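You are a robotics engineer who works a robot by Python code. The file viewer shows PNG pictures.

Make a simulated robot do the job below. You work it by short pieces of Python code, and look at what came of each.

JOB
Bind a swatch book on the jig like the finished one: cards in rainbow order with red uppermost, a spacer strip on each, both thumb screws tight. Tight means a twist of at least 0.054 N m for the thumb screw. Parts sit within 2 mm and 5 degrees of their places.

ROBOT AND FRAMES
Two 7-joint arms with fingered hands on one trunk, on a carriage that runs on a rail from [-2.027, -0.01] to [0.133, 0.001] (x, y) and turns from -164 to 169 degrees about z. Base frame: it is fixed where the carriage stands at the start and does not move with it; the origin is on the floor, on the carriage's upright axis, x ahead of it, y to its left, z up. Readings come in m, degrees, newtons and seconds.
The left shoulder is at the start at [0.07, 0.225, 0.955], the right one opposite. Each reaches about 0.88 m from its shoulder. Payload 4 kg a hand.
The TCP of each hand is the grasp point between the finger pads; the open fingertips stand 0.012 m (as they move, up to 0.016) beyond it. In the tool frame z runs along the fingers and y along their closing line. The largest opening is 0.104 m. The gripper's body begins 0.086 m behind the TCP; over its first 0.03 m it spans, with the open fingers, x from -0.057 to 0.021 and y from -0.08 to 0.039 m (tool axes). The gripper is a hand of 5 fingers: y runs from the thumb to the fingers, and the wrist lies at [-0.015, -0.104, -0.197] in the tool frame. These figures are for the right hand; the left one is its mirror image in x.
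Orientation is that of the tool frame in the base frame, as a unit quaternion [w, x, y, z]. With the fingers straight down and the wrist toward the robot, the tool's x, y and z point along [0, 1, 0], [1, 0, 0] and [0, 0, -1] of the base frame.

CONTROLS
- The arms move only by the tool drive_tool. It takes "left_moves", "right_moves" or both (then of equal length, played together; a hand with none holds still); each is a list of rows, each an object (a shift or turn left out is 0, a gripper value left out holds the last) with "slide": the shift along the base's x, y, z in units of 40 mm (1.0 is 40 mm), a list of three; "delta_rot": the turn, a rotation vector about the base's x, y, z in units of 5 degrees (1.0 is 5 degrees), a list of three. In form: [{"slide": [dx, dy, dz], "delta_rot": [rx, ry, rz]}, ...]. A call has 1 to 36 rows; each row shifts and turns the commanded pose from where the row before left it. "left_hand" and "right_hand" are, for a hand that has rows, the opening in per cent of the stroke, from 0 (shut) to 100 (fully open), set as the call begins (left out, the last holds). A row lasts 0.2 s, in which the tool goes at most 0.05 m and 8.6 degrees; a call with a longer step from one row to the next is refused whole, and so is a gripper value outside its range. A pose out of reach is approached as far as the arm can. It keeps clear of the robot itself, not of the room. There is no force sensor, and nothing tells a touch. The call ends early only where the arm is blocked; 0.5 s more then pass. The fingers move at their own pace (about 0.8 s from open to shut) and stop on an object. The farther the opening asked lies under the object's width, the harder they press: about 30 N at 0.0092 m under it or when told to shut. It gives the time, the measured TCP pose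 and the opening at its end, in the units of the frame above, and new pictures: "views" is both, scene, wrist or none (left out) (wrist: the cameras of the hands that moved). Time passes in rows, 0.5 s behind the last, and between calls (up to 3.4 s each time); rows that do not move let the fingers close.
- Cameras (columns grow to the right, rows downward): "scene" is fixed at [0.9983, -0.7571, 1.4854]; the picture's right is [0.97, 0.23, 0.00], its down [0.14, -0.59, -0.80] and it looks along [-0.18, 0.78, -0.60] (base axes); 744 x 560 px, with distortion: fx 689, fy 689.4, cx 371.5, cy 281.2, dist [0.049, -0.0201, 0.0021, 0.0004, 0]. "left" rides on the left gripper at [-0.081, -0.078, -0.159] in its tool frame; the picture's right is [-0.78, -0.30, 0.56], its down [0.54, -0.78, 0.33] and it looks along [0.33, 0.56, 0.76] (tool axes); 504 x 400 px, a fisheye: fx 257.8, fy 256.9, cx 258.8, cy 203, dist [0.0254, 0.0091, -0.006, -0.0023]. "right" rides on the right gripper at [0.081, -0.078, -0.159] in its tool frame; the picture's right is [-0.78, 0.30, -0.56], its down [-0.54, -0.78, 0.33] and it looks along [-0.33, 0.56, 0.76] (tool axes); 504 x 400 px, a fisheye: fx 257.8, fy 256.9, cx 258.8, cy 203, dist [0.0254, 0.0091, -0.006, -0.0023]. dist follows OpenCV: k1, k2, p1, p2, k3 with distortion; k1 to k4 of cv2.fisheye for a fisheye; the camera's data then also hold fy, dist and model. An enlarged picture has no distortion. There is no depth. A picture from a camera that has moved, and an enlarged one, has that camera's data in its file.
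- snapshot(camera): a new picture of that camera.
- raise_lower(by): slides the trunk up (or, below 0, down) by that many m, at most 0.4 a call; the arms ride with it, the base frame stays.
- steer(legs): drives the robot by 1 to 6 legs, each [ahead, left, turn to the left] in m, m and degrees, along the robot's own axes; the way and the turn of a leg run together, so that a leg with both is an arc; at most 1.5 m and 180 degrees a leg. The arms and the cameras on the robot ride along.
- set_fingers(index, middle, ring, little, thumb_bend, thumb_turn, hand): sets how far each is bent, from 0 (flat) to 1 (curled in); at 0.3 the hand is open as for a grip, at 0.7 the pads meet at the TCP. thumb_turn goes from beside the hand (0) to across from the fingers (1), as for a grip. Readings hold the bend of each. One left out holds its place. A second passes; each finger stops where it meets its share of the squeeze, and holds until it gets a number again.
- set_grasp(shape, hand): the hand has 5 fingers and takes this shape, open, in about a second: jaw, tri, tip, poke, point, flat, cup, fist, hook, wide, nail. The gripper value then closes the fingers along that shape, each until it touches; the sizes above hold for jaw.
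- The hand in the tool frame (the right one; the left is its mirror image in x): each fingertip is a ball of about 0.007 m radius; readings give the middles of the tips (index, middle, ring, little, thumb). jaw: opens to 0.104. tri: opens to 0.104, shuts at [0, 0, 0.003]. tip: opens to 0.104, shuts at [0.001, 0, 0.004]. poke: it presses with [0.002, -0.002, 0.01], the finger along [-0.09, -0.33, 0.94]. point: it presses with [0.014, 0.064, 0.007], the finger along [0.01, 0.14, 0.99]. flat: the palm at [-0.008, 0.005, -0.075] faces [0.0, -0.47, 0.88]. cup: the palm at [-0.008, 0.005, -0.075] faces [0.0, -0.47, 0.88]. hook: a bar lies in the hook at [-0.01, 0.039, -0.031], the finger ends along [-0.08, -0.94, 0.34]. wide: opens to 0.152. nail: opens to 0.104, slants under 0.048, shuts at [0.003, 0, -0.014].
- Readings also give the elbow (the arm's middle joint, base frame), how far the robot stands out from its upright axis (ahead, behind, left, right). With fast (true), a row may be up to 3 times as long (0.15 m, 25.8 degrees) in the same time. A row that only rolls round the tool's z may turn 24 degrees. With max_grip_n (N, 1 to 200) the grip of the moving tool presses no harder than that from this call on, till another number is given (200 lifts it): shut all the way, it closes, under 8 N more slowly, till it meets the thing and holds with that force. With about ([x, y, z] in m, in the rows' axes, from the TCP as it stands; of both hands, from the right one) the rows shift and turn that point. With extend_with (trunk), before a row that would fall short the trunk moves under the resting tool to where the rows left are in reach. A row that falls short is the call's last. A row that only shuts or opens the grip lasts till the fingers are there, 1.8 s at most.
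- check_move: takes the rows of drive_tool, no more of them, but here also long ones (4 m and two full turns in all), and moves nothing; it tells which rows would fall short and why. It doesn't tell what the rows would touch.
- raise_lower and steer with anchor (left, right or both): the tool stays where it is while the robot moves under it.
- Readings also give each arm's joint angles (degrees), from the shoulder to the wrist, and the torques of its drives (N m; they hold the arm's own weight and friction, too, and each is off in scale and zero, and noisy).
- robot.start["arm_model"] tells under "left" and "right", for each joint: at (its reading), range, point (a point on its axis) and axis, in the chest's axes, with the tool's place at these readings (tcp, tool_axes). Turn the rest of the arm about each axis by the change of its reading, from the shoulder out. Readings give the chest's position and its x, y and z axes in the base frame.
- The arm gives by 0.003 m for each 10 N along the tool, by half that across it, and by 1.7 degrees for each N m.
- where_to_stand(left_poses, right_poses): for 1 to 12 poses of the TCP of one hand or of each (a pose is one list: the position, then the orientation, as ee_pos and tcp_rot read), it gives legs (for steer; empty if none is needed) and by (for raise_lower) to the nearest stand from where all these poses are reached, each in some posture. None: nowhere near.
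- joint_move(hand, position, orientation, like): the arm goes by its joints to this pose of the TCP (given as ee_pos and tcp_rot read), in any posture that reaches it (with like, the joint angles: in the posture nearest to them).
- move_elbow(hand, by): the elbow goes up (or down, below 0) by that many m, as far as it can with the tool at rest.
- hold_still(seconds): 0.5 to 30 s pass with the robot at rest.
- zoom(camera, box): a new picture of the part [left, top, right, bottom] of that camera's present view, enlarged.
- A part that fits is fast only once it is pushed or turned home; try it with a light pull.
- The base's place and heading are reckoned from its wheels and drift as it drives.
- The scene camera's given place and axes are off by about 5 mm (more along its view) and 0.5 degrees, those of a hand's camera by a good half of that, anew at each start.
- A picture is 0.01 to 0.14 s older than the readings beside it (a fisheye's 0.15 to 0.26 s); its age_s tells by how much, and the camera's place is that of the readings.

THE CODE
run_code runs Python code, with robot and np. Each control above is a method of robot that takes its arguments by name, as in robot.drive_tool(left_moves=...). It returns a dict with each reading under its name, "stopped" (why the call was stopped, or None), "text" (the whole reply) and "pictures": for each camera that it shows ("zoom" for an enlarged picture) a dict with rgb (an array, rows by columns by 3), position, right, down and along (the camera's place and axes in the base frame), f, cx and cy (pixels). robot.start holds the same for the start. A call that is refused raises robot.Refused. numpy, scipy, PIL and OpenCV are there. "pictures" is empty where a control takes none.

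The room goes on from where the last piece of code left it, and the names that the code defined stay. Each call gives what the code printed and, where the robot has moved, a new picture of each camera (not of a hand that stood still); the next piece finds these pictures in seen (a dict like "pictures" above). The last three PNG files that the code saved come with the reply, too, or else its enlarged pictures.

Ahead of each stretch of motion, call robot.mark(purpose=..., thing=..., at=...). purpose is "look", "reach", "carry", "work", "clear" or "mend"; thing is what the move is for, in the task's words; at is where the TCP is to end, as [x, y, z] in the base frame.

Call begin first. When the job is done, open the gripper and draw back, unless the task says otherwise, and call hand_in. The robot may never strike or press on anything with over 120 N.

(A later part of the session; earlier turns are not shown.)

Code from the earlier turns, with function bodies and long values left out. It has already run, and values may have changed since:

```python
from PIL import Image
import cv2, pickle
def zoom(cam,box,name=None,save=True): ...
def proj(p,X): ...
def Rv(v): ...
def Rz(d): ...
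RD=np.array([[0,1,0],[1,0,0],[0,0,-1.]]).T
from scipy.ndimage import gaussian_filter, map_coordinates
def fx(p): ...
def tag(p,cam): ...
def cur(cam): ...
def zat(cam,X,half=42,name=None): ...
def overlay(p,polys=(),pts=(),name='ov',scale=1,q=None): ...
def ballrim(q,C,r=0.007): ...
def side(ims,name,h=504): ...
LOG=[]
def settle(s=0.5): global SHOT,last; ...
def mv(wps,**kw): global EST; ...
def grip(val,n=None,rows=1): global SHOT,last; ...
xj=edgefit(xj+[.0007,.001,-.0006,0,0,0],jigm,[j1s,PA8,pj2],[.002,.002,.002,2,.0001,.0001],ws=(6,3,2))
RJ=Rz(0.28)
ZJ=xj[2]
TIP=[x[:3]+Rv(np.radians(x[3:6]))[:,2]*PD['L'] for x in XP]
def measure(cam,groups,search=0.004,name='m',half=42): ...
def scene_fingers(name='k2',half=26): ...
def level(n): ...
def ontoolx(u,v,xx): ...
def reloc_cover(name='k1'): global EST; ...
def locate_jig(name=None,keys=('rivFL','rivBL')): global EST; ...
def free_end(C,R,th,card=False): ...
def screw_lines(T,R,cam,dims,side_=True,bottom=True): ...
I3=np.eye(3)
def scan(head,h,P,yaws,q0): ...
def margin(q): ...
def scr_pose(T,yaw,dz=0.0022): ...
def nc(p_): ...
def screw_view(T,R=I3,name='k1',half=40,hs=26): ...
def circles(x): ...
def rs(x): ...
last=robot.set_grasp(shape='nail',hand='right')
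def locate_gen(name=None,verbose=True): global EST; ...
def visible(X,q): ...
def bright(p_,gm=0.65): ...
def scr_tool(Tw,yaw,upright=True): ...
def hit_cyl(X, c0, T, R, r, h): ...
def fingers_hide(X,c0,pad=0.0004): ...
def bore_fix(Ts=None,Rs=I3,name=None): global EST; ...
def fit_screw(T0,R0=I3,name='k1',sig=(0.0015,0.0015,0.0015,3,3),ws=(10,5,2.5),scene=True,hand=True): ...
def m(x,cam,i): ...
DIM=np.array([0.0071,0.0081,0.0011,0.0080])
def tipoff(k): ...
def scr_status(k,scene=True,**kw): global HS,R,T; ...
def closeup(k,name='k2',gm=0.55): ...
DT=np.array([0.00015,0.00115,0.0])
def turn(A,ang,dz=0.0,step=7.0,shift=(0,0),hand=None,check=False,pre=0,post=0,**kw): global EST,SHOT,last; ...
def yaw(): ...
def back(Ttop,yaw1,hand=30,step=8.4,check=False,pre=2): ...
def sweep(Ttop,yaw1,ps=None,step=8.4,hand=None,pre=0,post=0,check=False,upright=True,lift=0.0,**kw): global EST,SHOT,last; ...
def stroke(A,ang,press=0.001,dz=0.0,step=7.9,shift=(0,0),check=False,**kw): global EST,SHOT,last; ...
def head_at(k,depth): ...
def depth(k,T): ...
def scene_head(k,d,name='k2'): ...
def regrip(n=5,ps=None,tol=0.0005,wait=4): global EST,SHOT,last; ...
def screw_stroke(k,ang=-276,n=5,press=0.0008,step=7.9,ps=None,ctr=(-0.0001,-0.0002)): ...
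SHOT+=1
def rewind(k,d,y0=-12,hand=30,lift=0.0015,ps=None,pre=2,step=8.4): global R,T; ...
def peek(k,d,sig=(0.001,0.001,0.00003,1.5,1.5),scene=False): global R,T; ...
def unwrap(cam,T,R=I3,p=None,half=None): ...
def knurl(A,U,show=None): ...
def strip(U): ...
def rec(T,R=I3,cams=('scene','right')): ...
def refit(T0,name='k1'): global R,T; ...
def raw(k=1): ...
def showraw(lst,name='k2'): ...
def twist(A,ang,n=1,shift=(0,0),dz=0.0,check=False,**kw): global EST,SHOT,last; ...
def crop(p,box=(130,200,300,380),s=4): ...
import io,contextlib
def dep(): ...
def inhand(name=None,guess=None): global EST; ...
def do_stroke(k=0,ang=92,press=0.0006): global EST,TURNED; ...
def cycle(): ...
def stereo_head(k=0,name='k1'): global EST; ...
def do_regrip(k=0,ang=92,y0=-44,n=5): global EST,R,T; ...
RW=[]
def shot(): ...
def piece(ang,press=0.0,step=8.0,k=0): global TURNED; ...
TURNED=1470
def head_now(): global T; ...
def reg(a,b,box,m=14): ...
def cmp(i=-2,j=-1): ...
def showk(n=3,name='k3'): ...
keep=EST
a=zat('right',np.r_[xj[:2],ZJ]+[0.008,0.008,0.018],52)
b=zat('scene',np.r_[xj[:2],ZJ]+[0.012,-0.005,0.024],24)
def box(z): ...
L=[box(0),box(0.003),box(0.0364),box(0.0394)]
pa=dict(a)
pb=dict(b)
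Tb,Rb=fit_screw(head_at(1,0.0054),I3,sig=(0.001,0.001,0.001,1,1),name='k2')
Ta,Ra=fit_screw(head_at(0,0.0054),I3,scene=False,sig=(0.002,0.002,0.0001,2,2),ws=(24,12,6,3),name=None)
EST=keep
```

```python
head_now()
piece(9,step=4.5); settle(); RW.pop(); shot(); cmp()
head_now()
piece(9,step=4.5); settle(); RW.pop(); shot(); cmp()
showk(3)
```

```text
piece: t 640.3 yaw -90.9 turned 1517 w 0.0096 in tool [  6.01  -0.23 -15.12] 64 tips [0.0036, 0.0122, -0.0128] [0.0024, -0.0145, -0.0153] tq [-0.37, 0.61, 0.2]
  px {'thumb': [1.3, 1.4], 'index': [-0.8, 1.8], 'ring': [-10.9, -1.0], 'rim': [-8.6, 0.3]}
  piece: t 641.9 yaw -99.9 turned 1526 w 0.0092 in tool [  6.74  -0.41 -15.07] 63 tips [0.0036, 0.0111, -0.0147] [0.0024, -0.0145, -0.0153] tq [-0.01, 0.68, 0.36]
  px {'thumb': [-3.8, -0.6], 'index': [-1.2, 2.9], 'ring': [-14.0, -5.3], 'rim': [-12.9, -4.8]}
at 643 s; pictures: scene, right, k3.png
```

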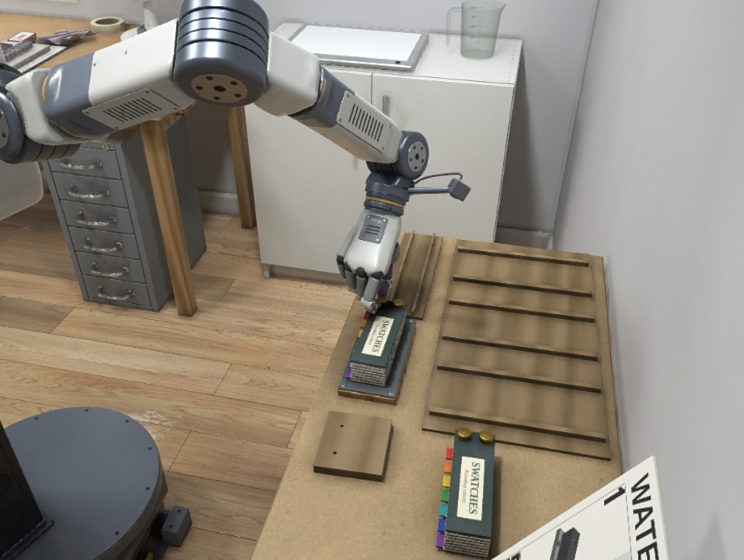

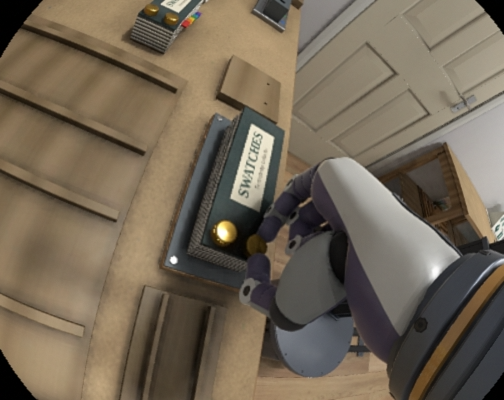

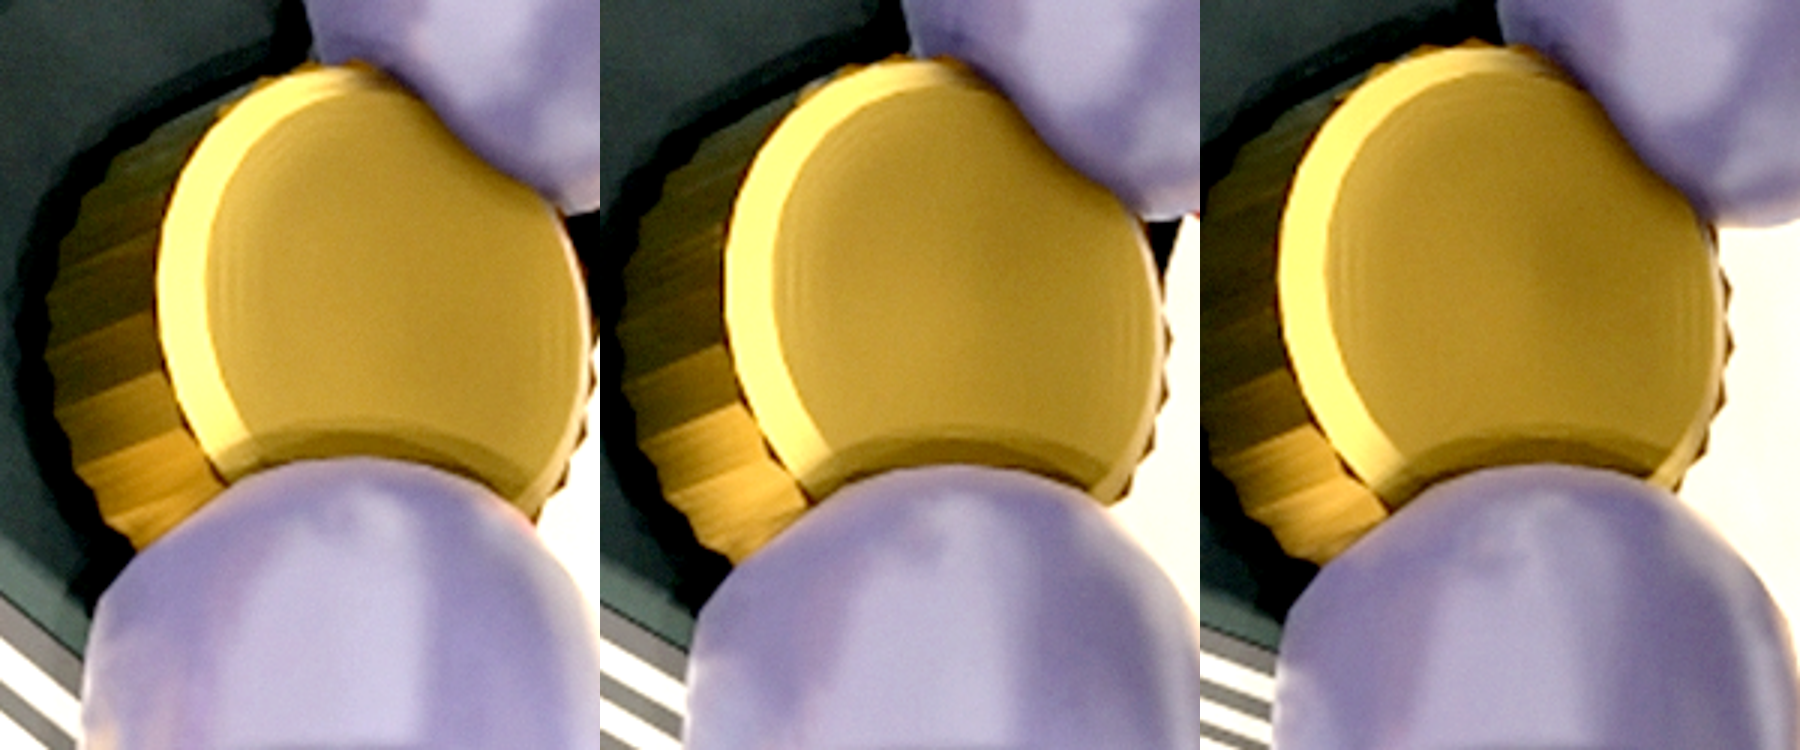

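```python
p0,R0=EST
robot.mark(purpose="clear",thing="thumb screw",at=(p0+[0,0,0.042]).round(4).tolist())
mv([(p0+[0,0,0.012],None,0.012),(np.r_[TIP[0][:2],0.891],Rz(-78)@RD,0.02)],hand=26,pre=2)
last=robot.set_grasp(shape='tri',hand='right'); SHOT+=1
print(last['right_fingertips'],last['right_width'],last['right_bend'])
locate_gen()
Ta,Ra=fit_screw(head_at(0,0.0053),I3,sig=(0.001,0.001,0.001,1,1),name='k1',ws=(14,8,4,2.5)); print('head A',depth(0,Ta))
Tb,Rb=fit_screw(head_at(1,0.0053),I3,sig=(0.001,0.001,0.001,1,1),name='k2',ws=(14,8,4,2.5)); print('head B',depth(1,Tb))
```

```text
t644.9 pos [0.8336 0.03   0.8919] err mm [ 1.1 -1.4  0.9] deg [-0.23 -0.02 -0.18] w 0.0277 stopped None 
 q [-5.8, 124.7, -35.7, 100.0, -78.7, 78.9, -33.4] chest z 1.1047 tips [0.0013, 0.0213, -0.0137] [0.0018, -0.0223, -0.0152]
[[0.0076, 0.0571, 0.0033], [-0.009, 0.0524, 0.0048], [-0.0255, -0.0075, -0.0549], [-0.037, -0.0081, -0.0617], [0.0004, -0.0592, 0.0019]] 0.0975 [0.32, 0.34, 0.95, 0.96, 0.32, 0.97]
riv 2 corners 3 refine [-0.03  0.17  0.21] true-est mm [ 0.2 -0.2 -0.1] [-0.1  -0.02 -0.25] true-read [-1.1  1.2 -0.9]
edges [(96, 102), (37, 102)] med 0.61
screw shift [0.2  0.19 0.07] top in tool [ 0.07 -0.42 26.79] axis lean x,y [ 0.2 -0.4]
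head A [ 0.2   0.19 -5.23]
edges [(95, 102), (91, 102)] med 0.79
screw shift [ 0.05 -0.41  0.13] top in tool [25.32  5.32 26.73] axis lean x,y [-0.7  0.2]
head B [ 0.05 -0.41 -5.17]
at 646 s; pictures: scene, right, k1.png, k2.png
```

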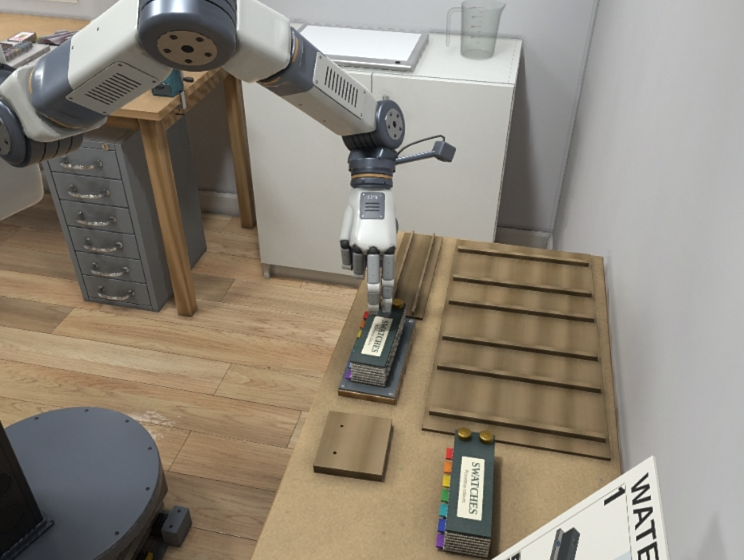

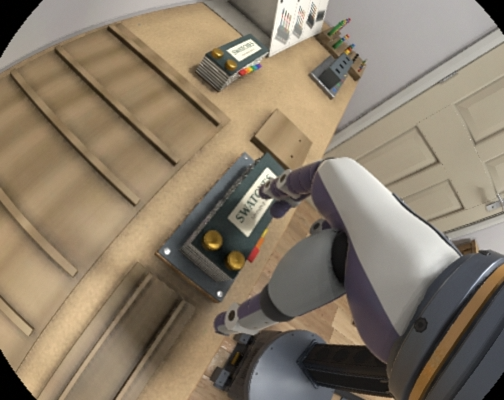

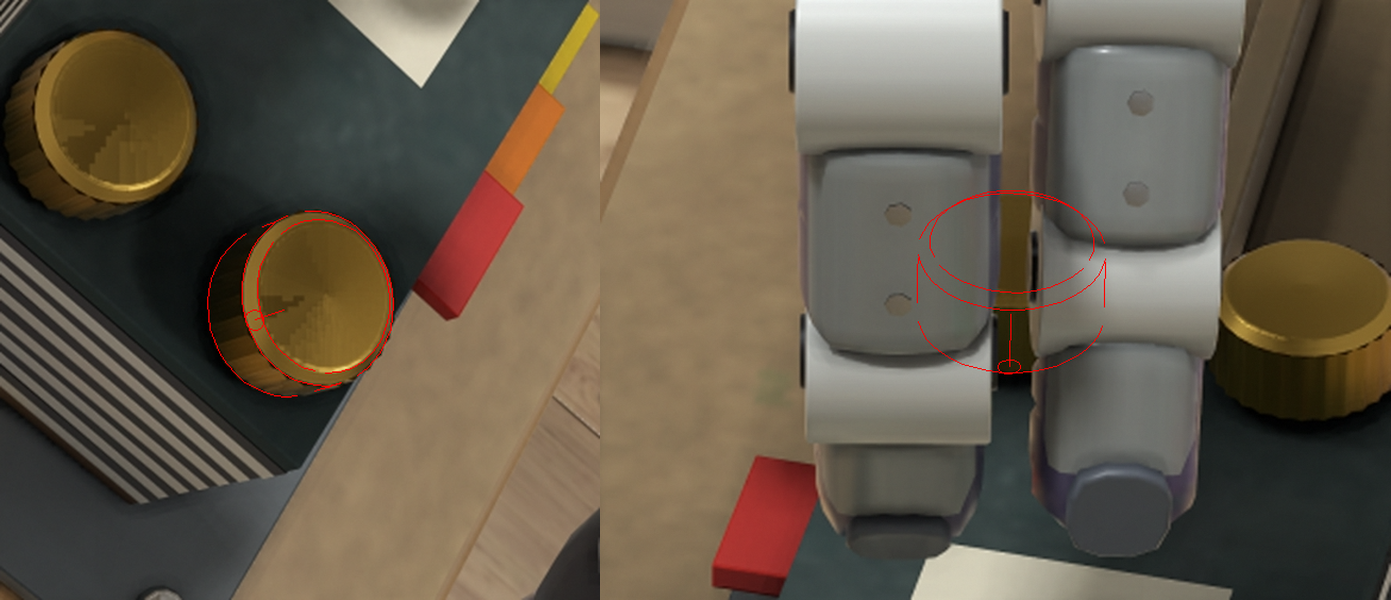

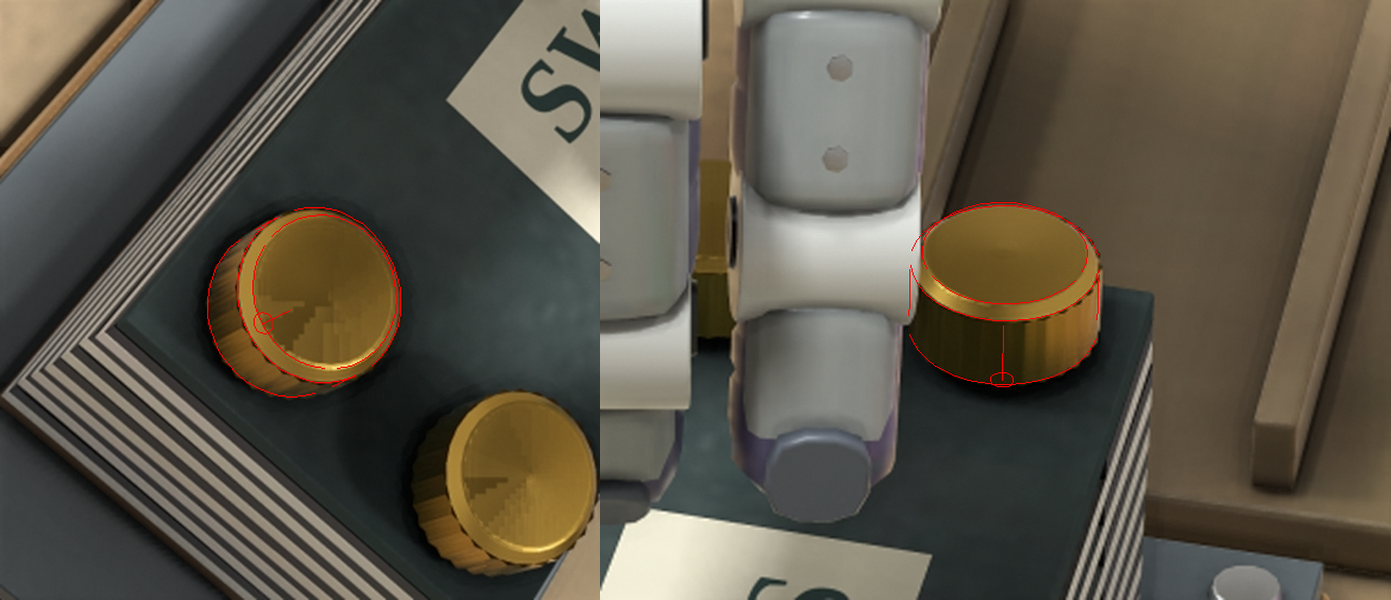

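```python
ZC=level(14)+0.003; print(ZC)
Rg=Rz(-78)@RD
PT=np.array([-0.0015,0.0015,0.0])
tg=np.r_[Ta[:2],0]-Rg@PT; tg[2]=ZC+0.026
robot.mark(purpose="reach",thing="thumb screw",at=np.r_[tg[:2],ZC+0.0125].round(4).tolist())
mv([(tg,Rg,0.004)],hand=26,post=1)
settle()
print(last['right_fingertips'],last['right_width'],last['right_bend'])
locate_gen()
Ta,Ra=fit_screw(Ta,I3,scene=False,sig=(0.001,0.001,0.00005,1,1),name=None,ws=(14,8,4,2.5)); print('head A',depth(0,Ta))
F=EST[0]+(np.array(last['right_fingertips'])+[0,0.001,0])@EST[1].T
p1=zat('right',Ta+[0,0,0.005],42); p2=zat('scene',Ta+[0,0,0.004],22)
side([overlay(p_,screw_lines(Ta,I3,fx(p_)['position'],DIM)+[ballrim(fx(p_),F[i],r_) for i,r_ in((0,.007),(1,.007),(4,.008))],name=None) for p_ in(p1,p2)],'k1',h=700)
```

```text
0.8547235442994312
t647.4 pos [0.8338 0.0332 0.8828] err mm [-0.  -0.1  2.1] deg [-0.33 -0.15  0.17] w 0.0281 stopped None 
 q [-7.2, 123.5, -34.7, 99.7, -79.6, 78.5, -32.7] chest z 1.1041 tips [0.0078, 0.0192, 0.0042] [0.0001, -0.0212, 0.0033]
[[0.0088, 0.02, 0.0041], [-0.0088, 0.0219, 0.0041], [-0.0245, -0.0073, -0.0553], [-0.0356, -0.0089, -0.062], [0.0001, -0.0212, 0.0033]] 0.0269 [0.6, 0.6, 0.95, 0.96, 0.6, 1.0]
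riv 2 corners 2 refine [-0.08  0.17  0.12] true-est mm [-0.1  0.7  0.9] [-0.05  0.04  0.23] true-read [-0.1  0.9 -1.4]
edges [(95, 102)] med 0.43
screw shift [ 0.07 -0.05  0.  ] top in tool [-1.52  2.25 17.44] axis lean x,y [ 0.4 -0.3]
head A [ 0.26  0.14 -5.23]
at 648 s; pictures: scene, right, k1.png
```

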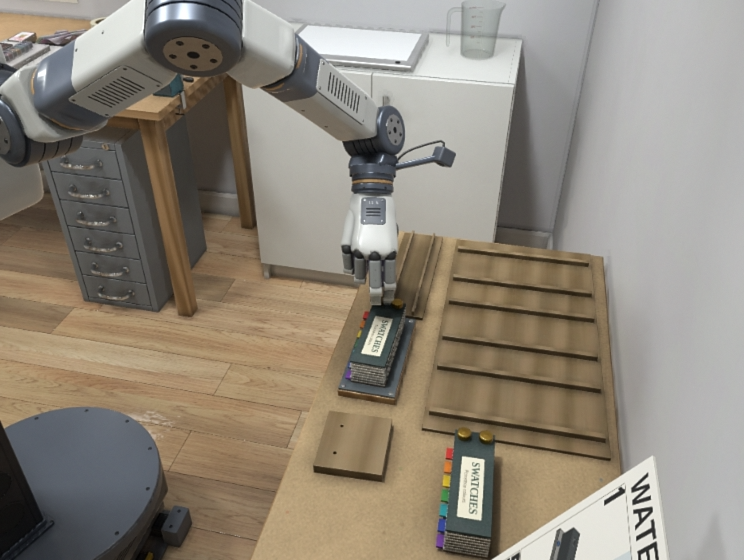

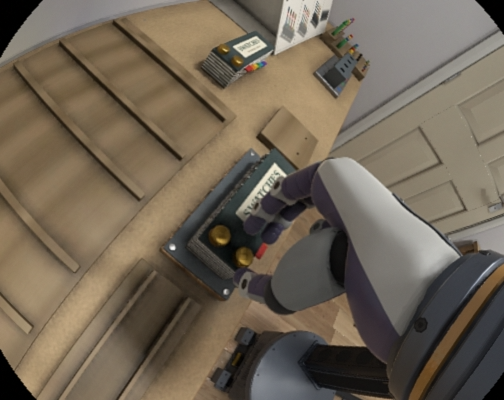

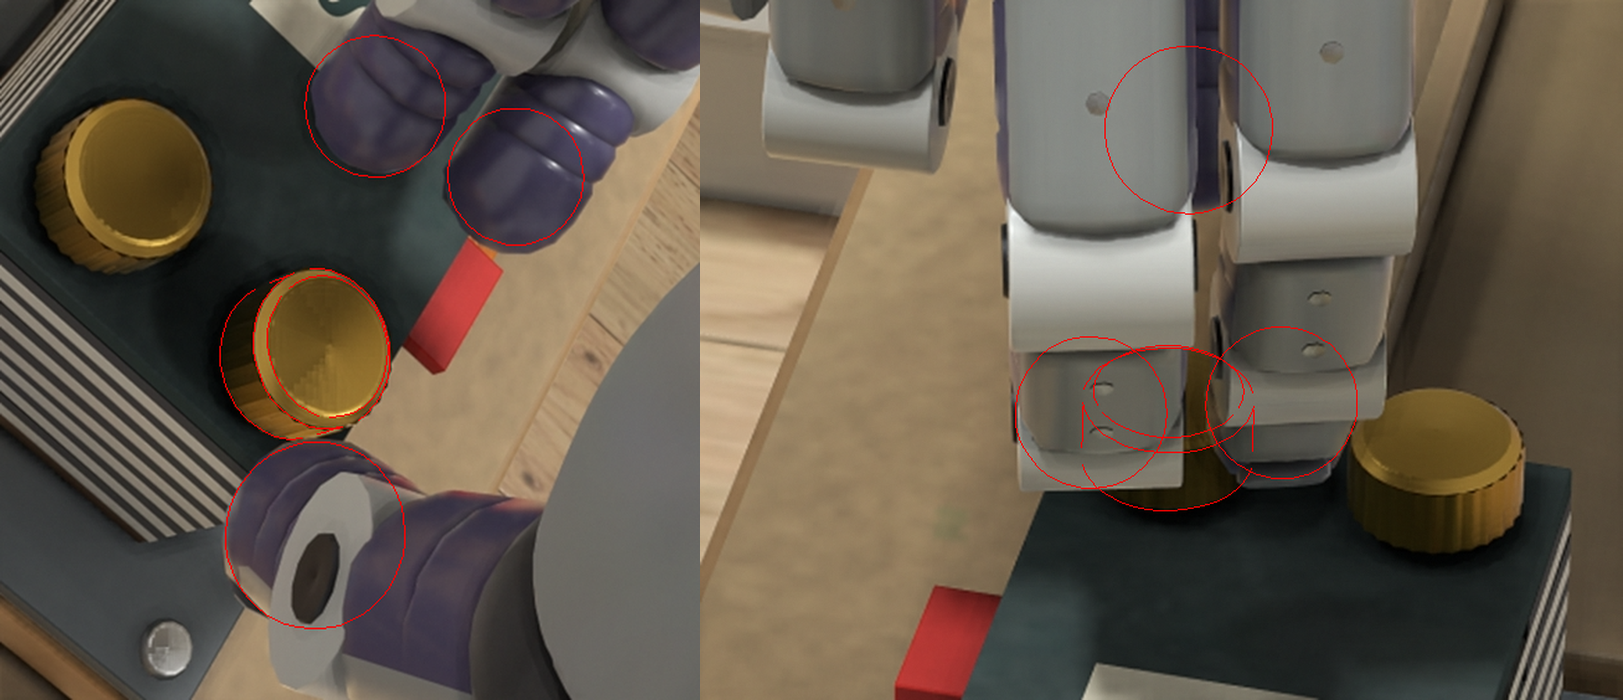

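```python
PT=np.array([-0.0001,0.0025,0.0016])
TILT=Rv(np.radians([-3,0,0]))
Rg=Rz(-80)@RD@TILT; print(Rg[:,1])
tg=Ta-Rg@PT; print(tg-[0,0,ZC])
mv([(tg+[0,0,0.008],Rg,0.005),(tg+[0,0,0.0008],Rg,0.004)])
settle()
def triview(k,T0,name='k1'):
    locate_gen()
    T_,R_=fit_screw(np.r_[T0[:2],head_at(k,0.0052)[2]],I3,scene=False,sig=(0.001,0.001,0.00005,2,2),name=None,ws=(18,10,5,2.5)); print('head',depth(k,T_))
    F=EST[0]+(np.array(last['right_fingertips'])+[0,0.001,0])@EST[1].T; print('tips - top',((F-T_)*1e3).round(1)[[0,1,4]].tolist(),'w',last['right_width'])
    p1=zat('right',T_-[0,0,0.002],30); p2=zat('scene',T_,18)
    side([overlay(dict(p_,rgb=np.array(bright(p_,0.65))),screw_lines(T_,R_,fx(p_)['position'],DIM),name=None) for p_ in(p1,p2)],name,h=700)
    return T_
T=triview(0,Ta)
```

```text
[ 0.1734 -0.9835  0.0523]
[0.8324 0.0341 0.0109]
t649.2 pos [0.8316 0.0341 0.8668] err mm [-0.8  0.   0.4] deg [-0.1  -0.1  -0.24] w 0.0271 stopped None 
 q [-12.5, 121.6, -30.9, 98.2, -80.4, 80.7, -28.9] chest z 1.1041 tips [0.0088, 0.02, 0.0041] [0.0001, -0.0212, 0.0033]
riv 2 corners 2 refine [-0.14  0.14  0.04] true-est mm [ 0.1 -0.2  0. ] [ 0.18 -0.09 -0.12] true-read [ 1.   0.2 -0.3]
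edges [(96, 102)] med 0.49
screw shift [-0.09 -0.06  0.  ] top in tool [-0.23  2.33  2.37] axis lean x,y [0.1 0. ]
head [ 0.17  0.09 -5.2 ]
tips - top [[12.1, -16.9, -0.8], [-4.9, -21.8, -0.7], [-3.5, 22.2, -2.0]] w 0.0271
at 650 s; pictures: scene, right, k1.png
```

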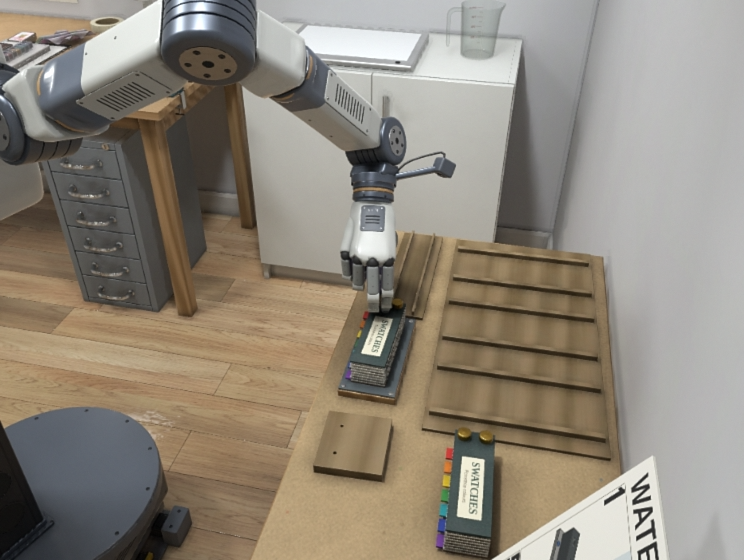

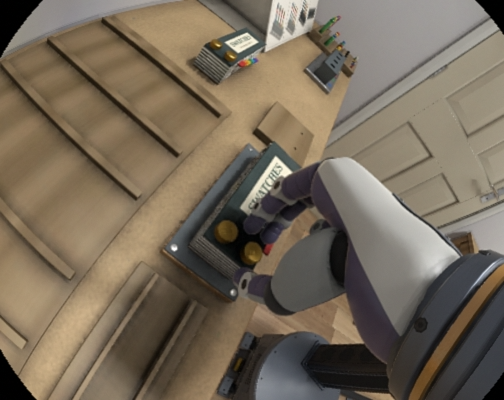

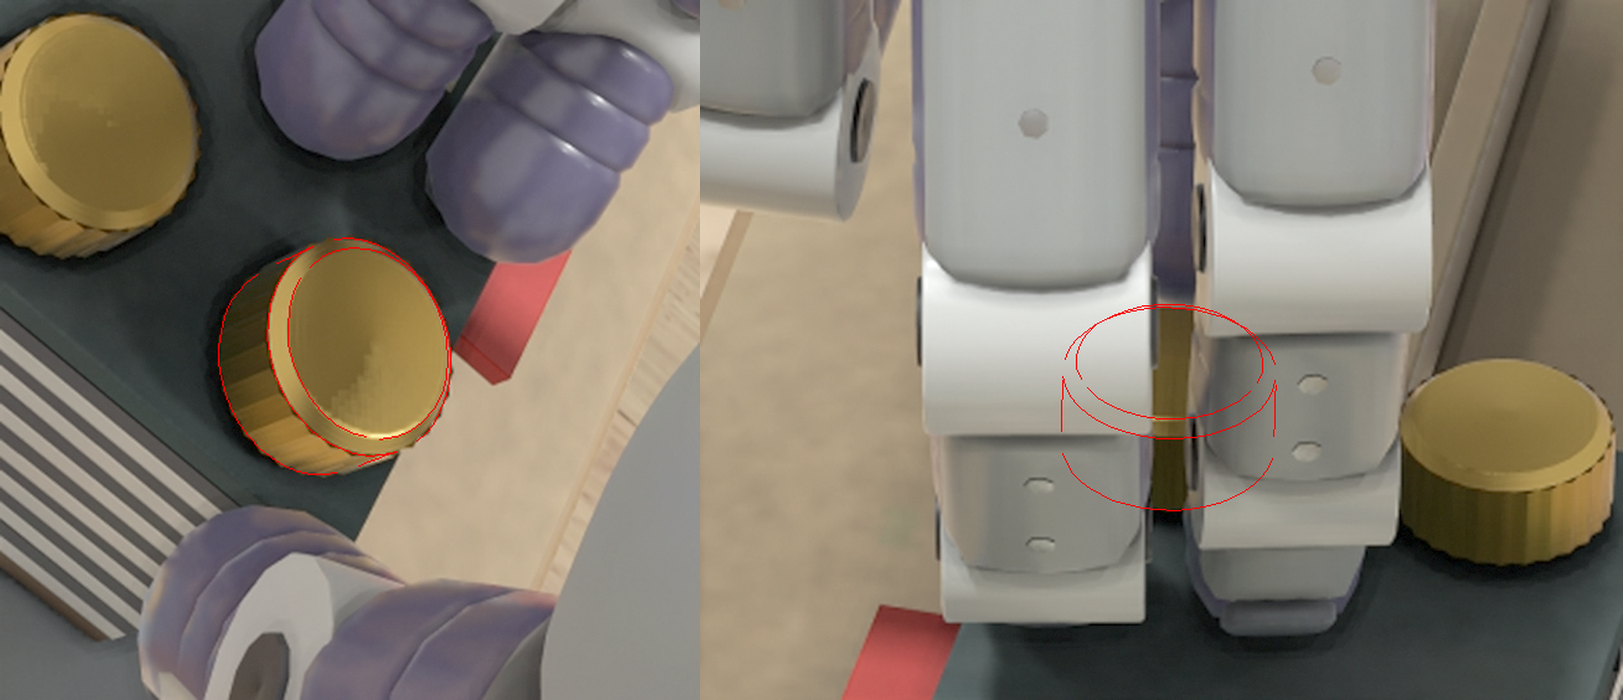

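```python
robot.mark(purpose="work",thing="thumb screw",at=(T-Rz(-110)@RD@TILT@(PT-DT)).round(4).tolist())
regrip(5,ps=np.array([-0.0002,0.0024,0.0015]))
settle()
T=triview(0,T)
print(last['right_fingertips'])
```

```text
regrip shift [-0.03  0.02 -0.87]
t651.9 pos [0.8327 0.0327 0.865 ] err mm [ 0.3 -1.2 -0.6] deg [-0.28 -0.01 -0.13] w 0.0046 stopped None 
 q [-12.7, 121.4, -30.8, 98.0, -80.5, 80.6, -29.0] chest z 1.1041 tips [0.0092, 0.0048, 0.003] [0.0015, -0.0092, 0.0017]
riv 2 corners 2 refine [-0.12  0.12  0.04] true-est mm [ 0.6  0.3 -0.2] [-0.05  0.04 -0.  ] true-read [0.4 1.3 0.3]
edges [(19, 102)] med 0.53
screw shift [-1.37  2.25 -0.  ] top in tool [-1.76  0.11  1.18] axis lean x,y [ 0.1 -1.4]
head [-1.2   2.34 -5.2 ]
tips - top [[10.9, -4.2, -2.0], [-4.4, -11.5, -2.5], [1.8, 8.7, -0.9]] w 0.0035
[[0.0083, 0.005, 0.0035], [-0.0081, 0.0095, 0.0042], [-0.0249, -0.0063, -0.0627], [-0.0362, -0.0063, -0.0692], [0.0015, -0.0092, 0.0017]]
at 652 s; pictures: scene, right, k1.png
```

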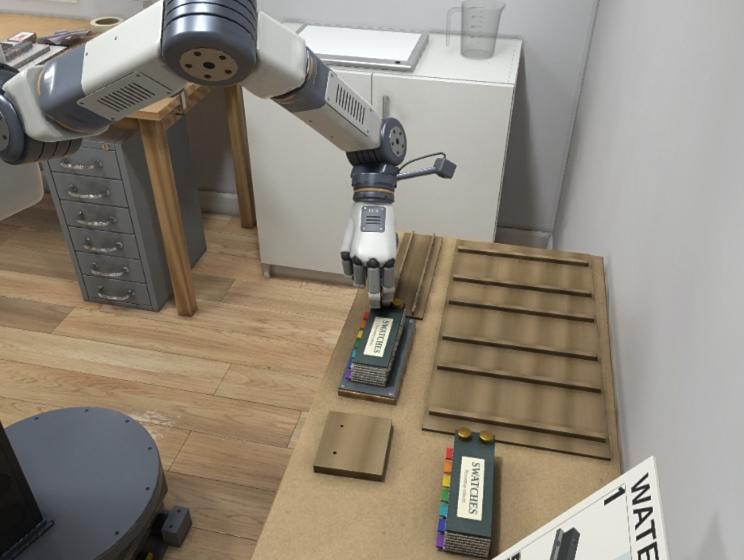

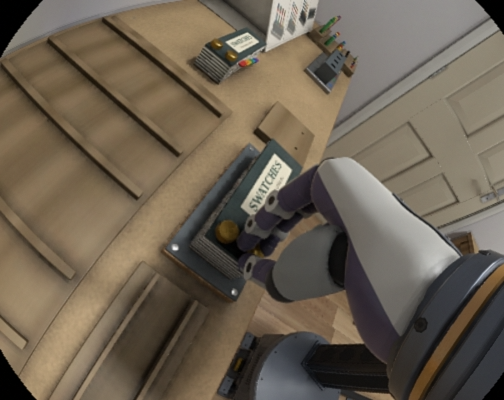

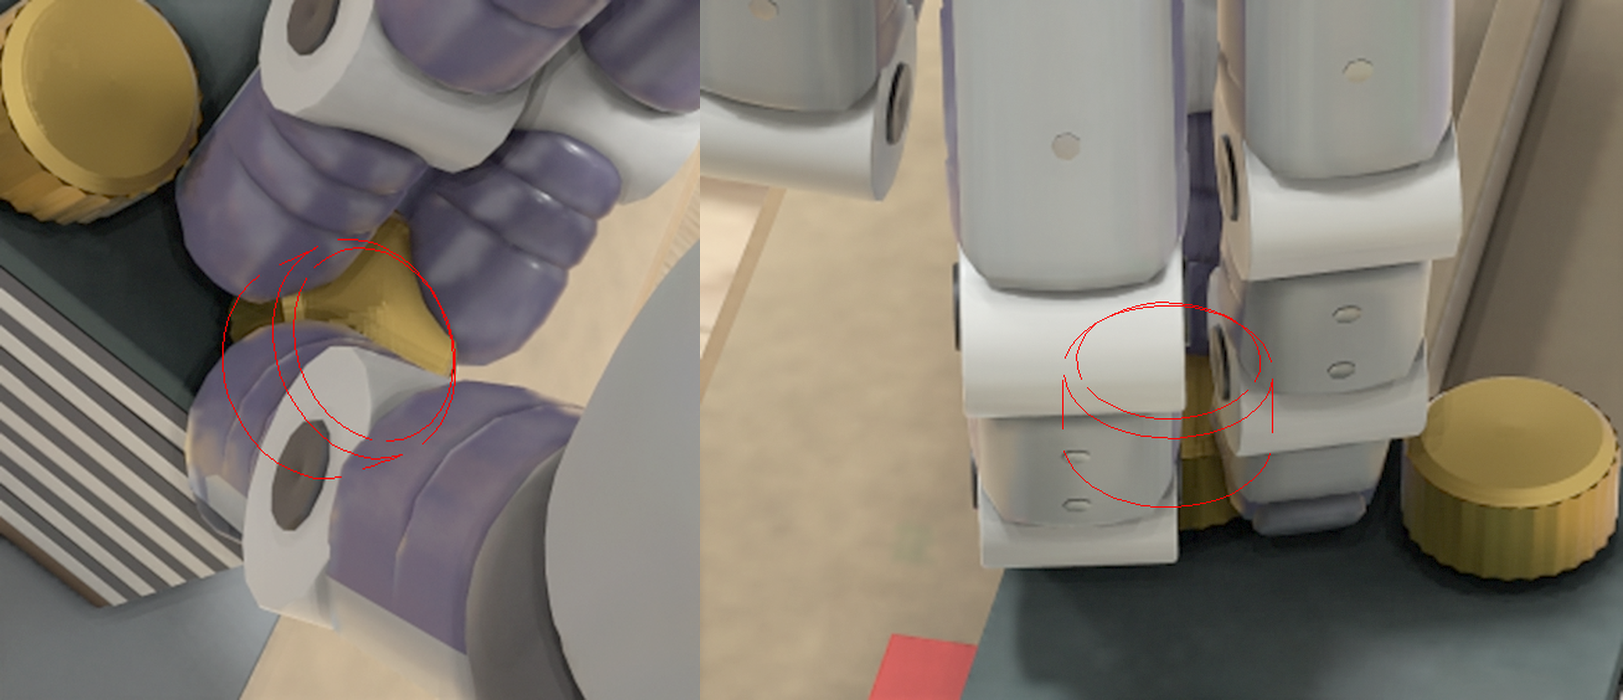

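```python
prev=None
for i,(p_,R_,r_) in enumerate(LOG):
    key=(r_['right_shape'],round(r_['right_width'],3))
    if prev is None or key[0]!=prev[0] or abs(key[1]-prev[1])>0.0025:
        if r_['clock']<360: print(i,round(r_['clock']),r_['right_shape'],r_['right_width'],np.round(p_,3),end=' | ')
    prev=key
print()
import glob
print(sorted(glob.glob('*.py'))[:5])
for n_ in ['pick_sp','pick','grab','pinch','take']:
    if n_ in globals(): print(n_)
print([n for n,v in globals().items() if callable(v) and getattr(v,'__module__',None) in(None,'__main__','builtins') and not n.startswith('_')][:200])
```

```text
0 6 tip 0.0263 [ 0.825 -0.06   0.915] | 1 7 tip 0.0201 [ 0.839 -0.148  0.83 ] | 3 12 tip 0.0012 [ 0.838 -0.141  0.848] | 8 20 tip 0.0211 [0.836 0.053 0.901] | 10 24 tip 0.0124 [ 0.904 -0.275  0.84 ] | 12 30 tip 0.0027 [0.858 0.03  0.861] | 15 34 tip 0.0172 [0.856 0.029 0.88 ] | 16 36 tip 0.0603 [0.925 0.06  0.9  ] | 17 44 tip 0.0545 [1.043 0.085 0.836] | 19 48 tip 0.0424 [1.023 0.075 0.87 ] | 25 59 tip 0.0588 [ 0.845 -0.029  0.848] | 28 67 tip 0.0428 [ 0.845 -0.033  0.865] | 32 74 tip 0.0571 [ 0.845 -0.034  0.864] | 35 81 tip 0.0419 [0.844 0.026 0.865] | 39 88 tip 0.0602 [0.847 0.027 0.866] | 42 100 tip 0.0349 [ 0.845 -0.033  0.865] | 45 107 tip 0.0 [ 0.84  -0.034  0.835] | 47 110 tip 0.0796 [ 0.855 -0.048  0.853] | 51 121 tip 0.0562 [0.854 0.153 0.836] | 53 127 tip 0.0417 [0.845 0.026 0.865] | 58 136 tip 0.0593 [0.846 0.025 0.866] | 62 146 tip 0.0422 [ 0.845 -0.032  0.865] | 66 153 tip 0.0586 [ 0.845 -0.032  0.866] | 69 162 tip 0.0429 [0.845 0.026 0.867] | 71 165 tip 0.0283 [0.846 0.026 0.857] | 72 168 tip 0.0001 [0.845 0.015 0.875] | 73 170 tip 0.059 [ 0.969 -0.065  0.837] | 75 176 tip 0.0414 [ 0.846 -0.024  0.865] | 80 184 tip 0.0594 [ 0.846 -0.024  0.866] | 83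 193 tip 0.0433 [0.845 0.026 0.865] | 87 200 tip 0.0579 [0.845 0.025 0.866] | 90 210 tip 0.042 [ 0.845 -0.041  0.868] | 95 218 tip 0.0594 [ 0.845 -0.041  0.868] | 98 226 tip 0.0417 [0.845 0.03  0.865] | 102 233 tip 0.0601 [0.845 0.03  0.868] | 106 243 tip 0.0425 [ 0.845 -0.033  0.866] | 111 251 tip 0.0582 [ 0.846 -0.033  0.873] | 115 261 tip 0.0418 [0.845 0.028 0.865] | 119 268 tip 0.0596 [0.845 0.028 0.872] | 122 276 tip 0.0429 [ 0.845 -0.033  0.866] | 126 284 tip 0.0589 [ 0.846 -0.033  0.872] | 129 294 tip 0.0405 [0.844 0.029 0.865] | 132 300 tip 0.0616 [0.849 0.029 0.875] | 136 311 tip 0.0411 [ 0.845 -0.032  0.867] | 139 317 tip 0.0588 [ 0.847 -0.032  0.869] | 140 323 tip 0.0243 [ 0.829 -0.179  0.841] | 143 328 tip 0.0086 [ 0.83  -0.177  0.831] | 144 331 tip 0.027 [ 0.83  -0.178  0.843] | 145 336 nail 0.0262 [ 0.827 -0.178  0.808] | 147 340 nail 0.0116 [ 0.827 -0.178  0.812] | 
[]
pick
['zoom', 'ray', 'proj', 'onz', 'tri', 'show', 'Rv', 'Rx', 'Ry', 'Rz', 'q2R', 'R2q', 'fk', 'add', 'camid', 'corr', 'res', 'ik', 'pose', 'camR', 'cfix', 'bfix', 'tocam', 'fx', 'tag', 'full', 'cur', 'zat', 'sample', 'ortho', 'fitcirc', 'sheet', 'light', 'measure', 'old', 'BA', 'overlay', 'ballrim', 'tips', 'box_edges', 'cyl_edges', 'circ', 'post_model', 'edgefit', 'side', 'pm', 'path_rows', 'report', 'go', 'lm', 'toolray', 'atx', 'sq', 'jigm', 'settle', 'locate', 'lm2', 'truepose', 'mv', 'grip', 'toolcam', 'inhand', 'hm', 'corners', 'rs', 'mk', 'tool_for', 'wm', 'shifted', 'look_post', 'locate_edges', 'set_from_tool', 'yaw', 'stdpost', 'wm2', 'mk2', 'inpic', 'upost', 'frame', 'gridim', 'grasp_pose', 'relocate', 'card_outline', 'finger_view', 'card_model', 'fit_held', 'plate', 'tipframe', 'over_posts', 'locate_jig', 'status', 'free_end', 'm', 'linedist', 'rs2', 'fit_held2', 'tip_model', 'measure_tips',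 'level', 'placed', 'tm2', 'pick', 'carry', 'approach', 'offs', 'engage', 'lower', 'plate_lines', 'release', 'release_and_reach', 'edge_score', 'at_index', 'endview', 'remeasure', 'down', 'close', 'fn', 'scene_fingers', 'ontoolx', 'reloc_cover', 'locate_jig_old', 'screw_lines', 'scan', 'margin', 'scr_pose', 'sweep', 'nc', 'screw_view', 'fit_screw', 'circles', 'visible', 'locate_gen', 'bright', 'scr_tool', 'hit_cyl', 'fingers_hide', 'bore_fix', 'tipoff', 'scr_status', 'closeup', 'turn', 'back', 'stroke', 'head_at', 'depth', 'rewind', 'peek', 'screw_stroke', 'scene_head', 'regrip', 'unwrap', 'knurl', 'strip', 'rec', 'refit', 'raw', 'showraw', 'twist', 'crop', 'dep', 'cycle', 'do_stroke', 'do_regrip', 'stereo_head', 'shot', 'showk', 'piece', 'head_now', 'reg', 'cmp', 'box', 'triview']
at 652 s; pictures: none, as the robot has not moved
```

```python
def shot3(k=0):
    u,v=proj(fx(cur('right')),EST[0]+EST[1]@np.array([0,0.002,0.005]))[0]
    return yaw(),tag(zoom('right',[232,236,272,276]),'right'),zat('scene',head_at(k,0.0052)-[0,0,0.005],11)
R3=[shot3()]
def show3(n=2,name='k3'):
    ims=[]
    for a in R3[-n:]:
        l=bright(a[1],0.45).resize((620,620),Image.BICUBIC); r=bright(a[2],0.45); r=r.resize((int(r.width*620/r.height),620),Image.BICUBIC)
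        im=Image.new('RGB',(620+r.width,620)); im.paste(l,(0,0)); im.paste(r,(620,0)); ims.append(im)
    o=Image.new('RGB',(max(i.width for i in ims),620*len(ims)))
    for j,i in enumerate(ims): o.paste(i,(0,620*j))
    o.save(name+'.png')
show3(1)
```

```text
at 652 s; pictures: k3.png
```

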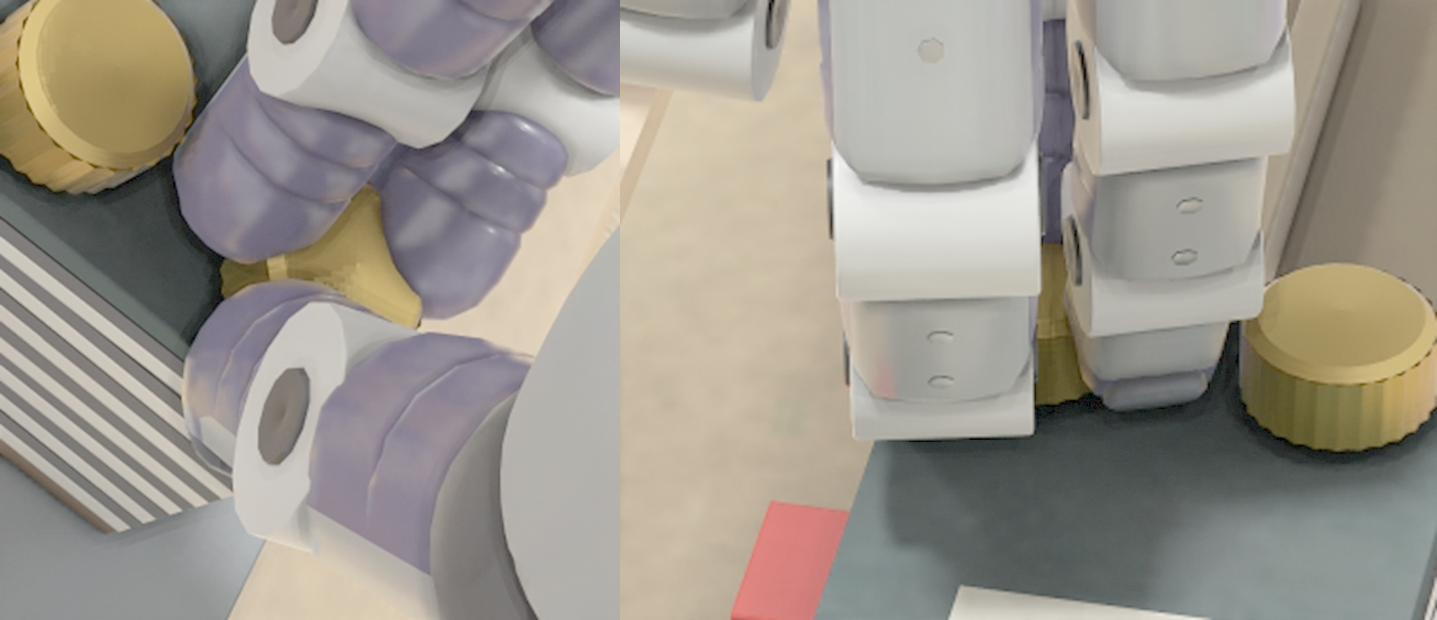

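```python
def shot4(): R4.append((yaw(),tag(zoom('right',[242,246,260,264]),'right')))
def show4(n=3,name='k3'): side([crop(a[1],(0,0,504,504),1) for a in R4[-n:]],name,h=600)
R4=[]; shot4()
T=head_at(0,0.0052)+[0.0003,0.0002,0]
def tpiece(ang,step=6,**kw):
    global TURNED
    with contextlib.redirect_stdout(io.StringIO()) as f:
        stroke(T,-ang,press=0,step=step,**kw); TURNED+=ang
    settle(); shot4()
    print('t',last['clock'],'yaw',round(yaw(),1),'w',last['right_width'],'tips',[last['right_fingertips'][i] for i in(0,1,4)],'tq',last['right_joint torques'][4:])
tpiece(6); tpiece(6); show4(3)
R3.append(shot3()); show3(2,'k2')
```

```text
t 653.4 yaw -86.1 w 0.004 tips [[0.0077, 0.004, 0.0031], [-0.0081, 0.0095, 0.0042], [0.0015, -0.0092, 0.0017]] tq [-0.2, 1.0, 0.2]
t 654.5 yaw -92.1 w 0.004 tips [[0.0077, 0.004, 0.0031], [-0.0081, 0.0095, 0.0042], [-0.0005, -0.0085, 0.0021]] tq [-0.24, 0.97, 0.25]
at 655 s; pictures: scene, right, k3.png, k2.png
```

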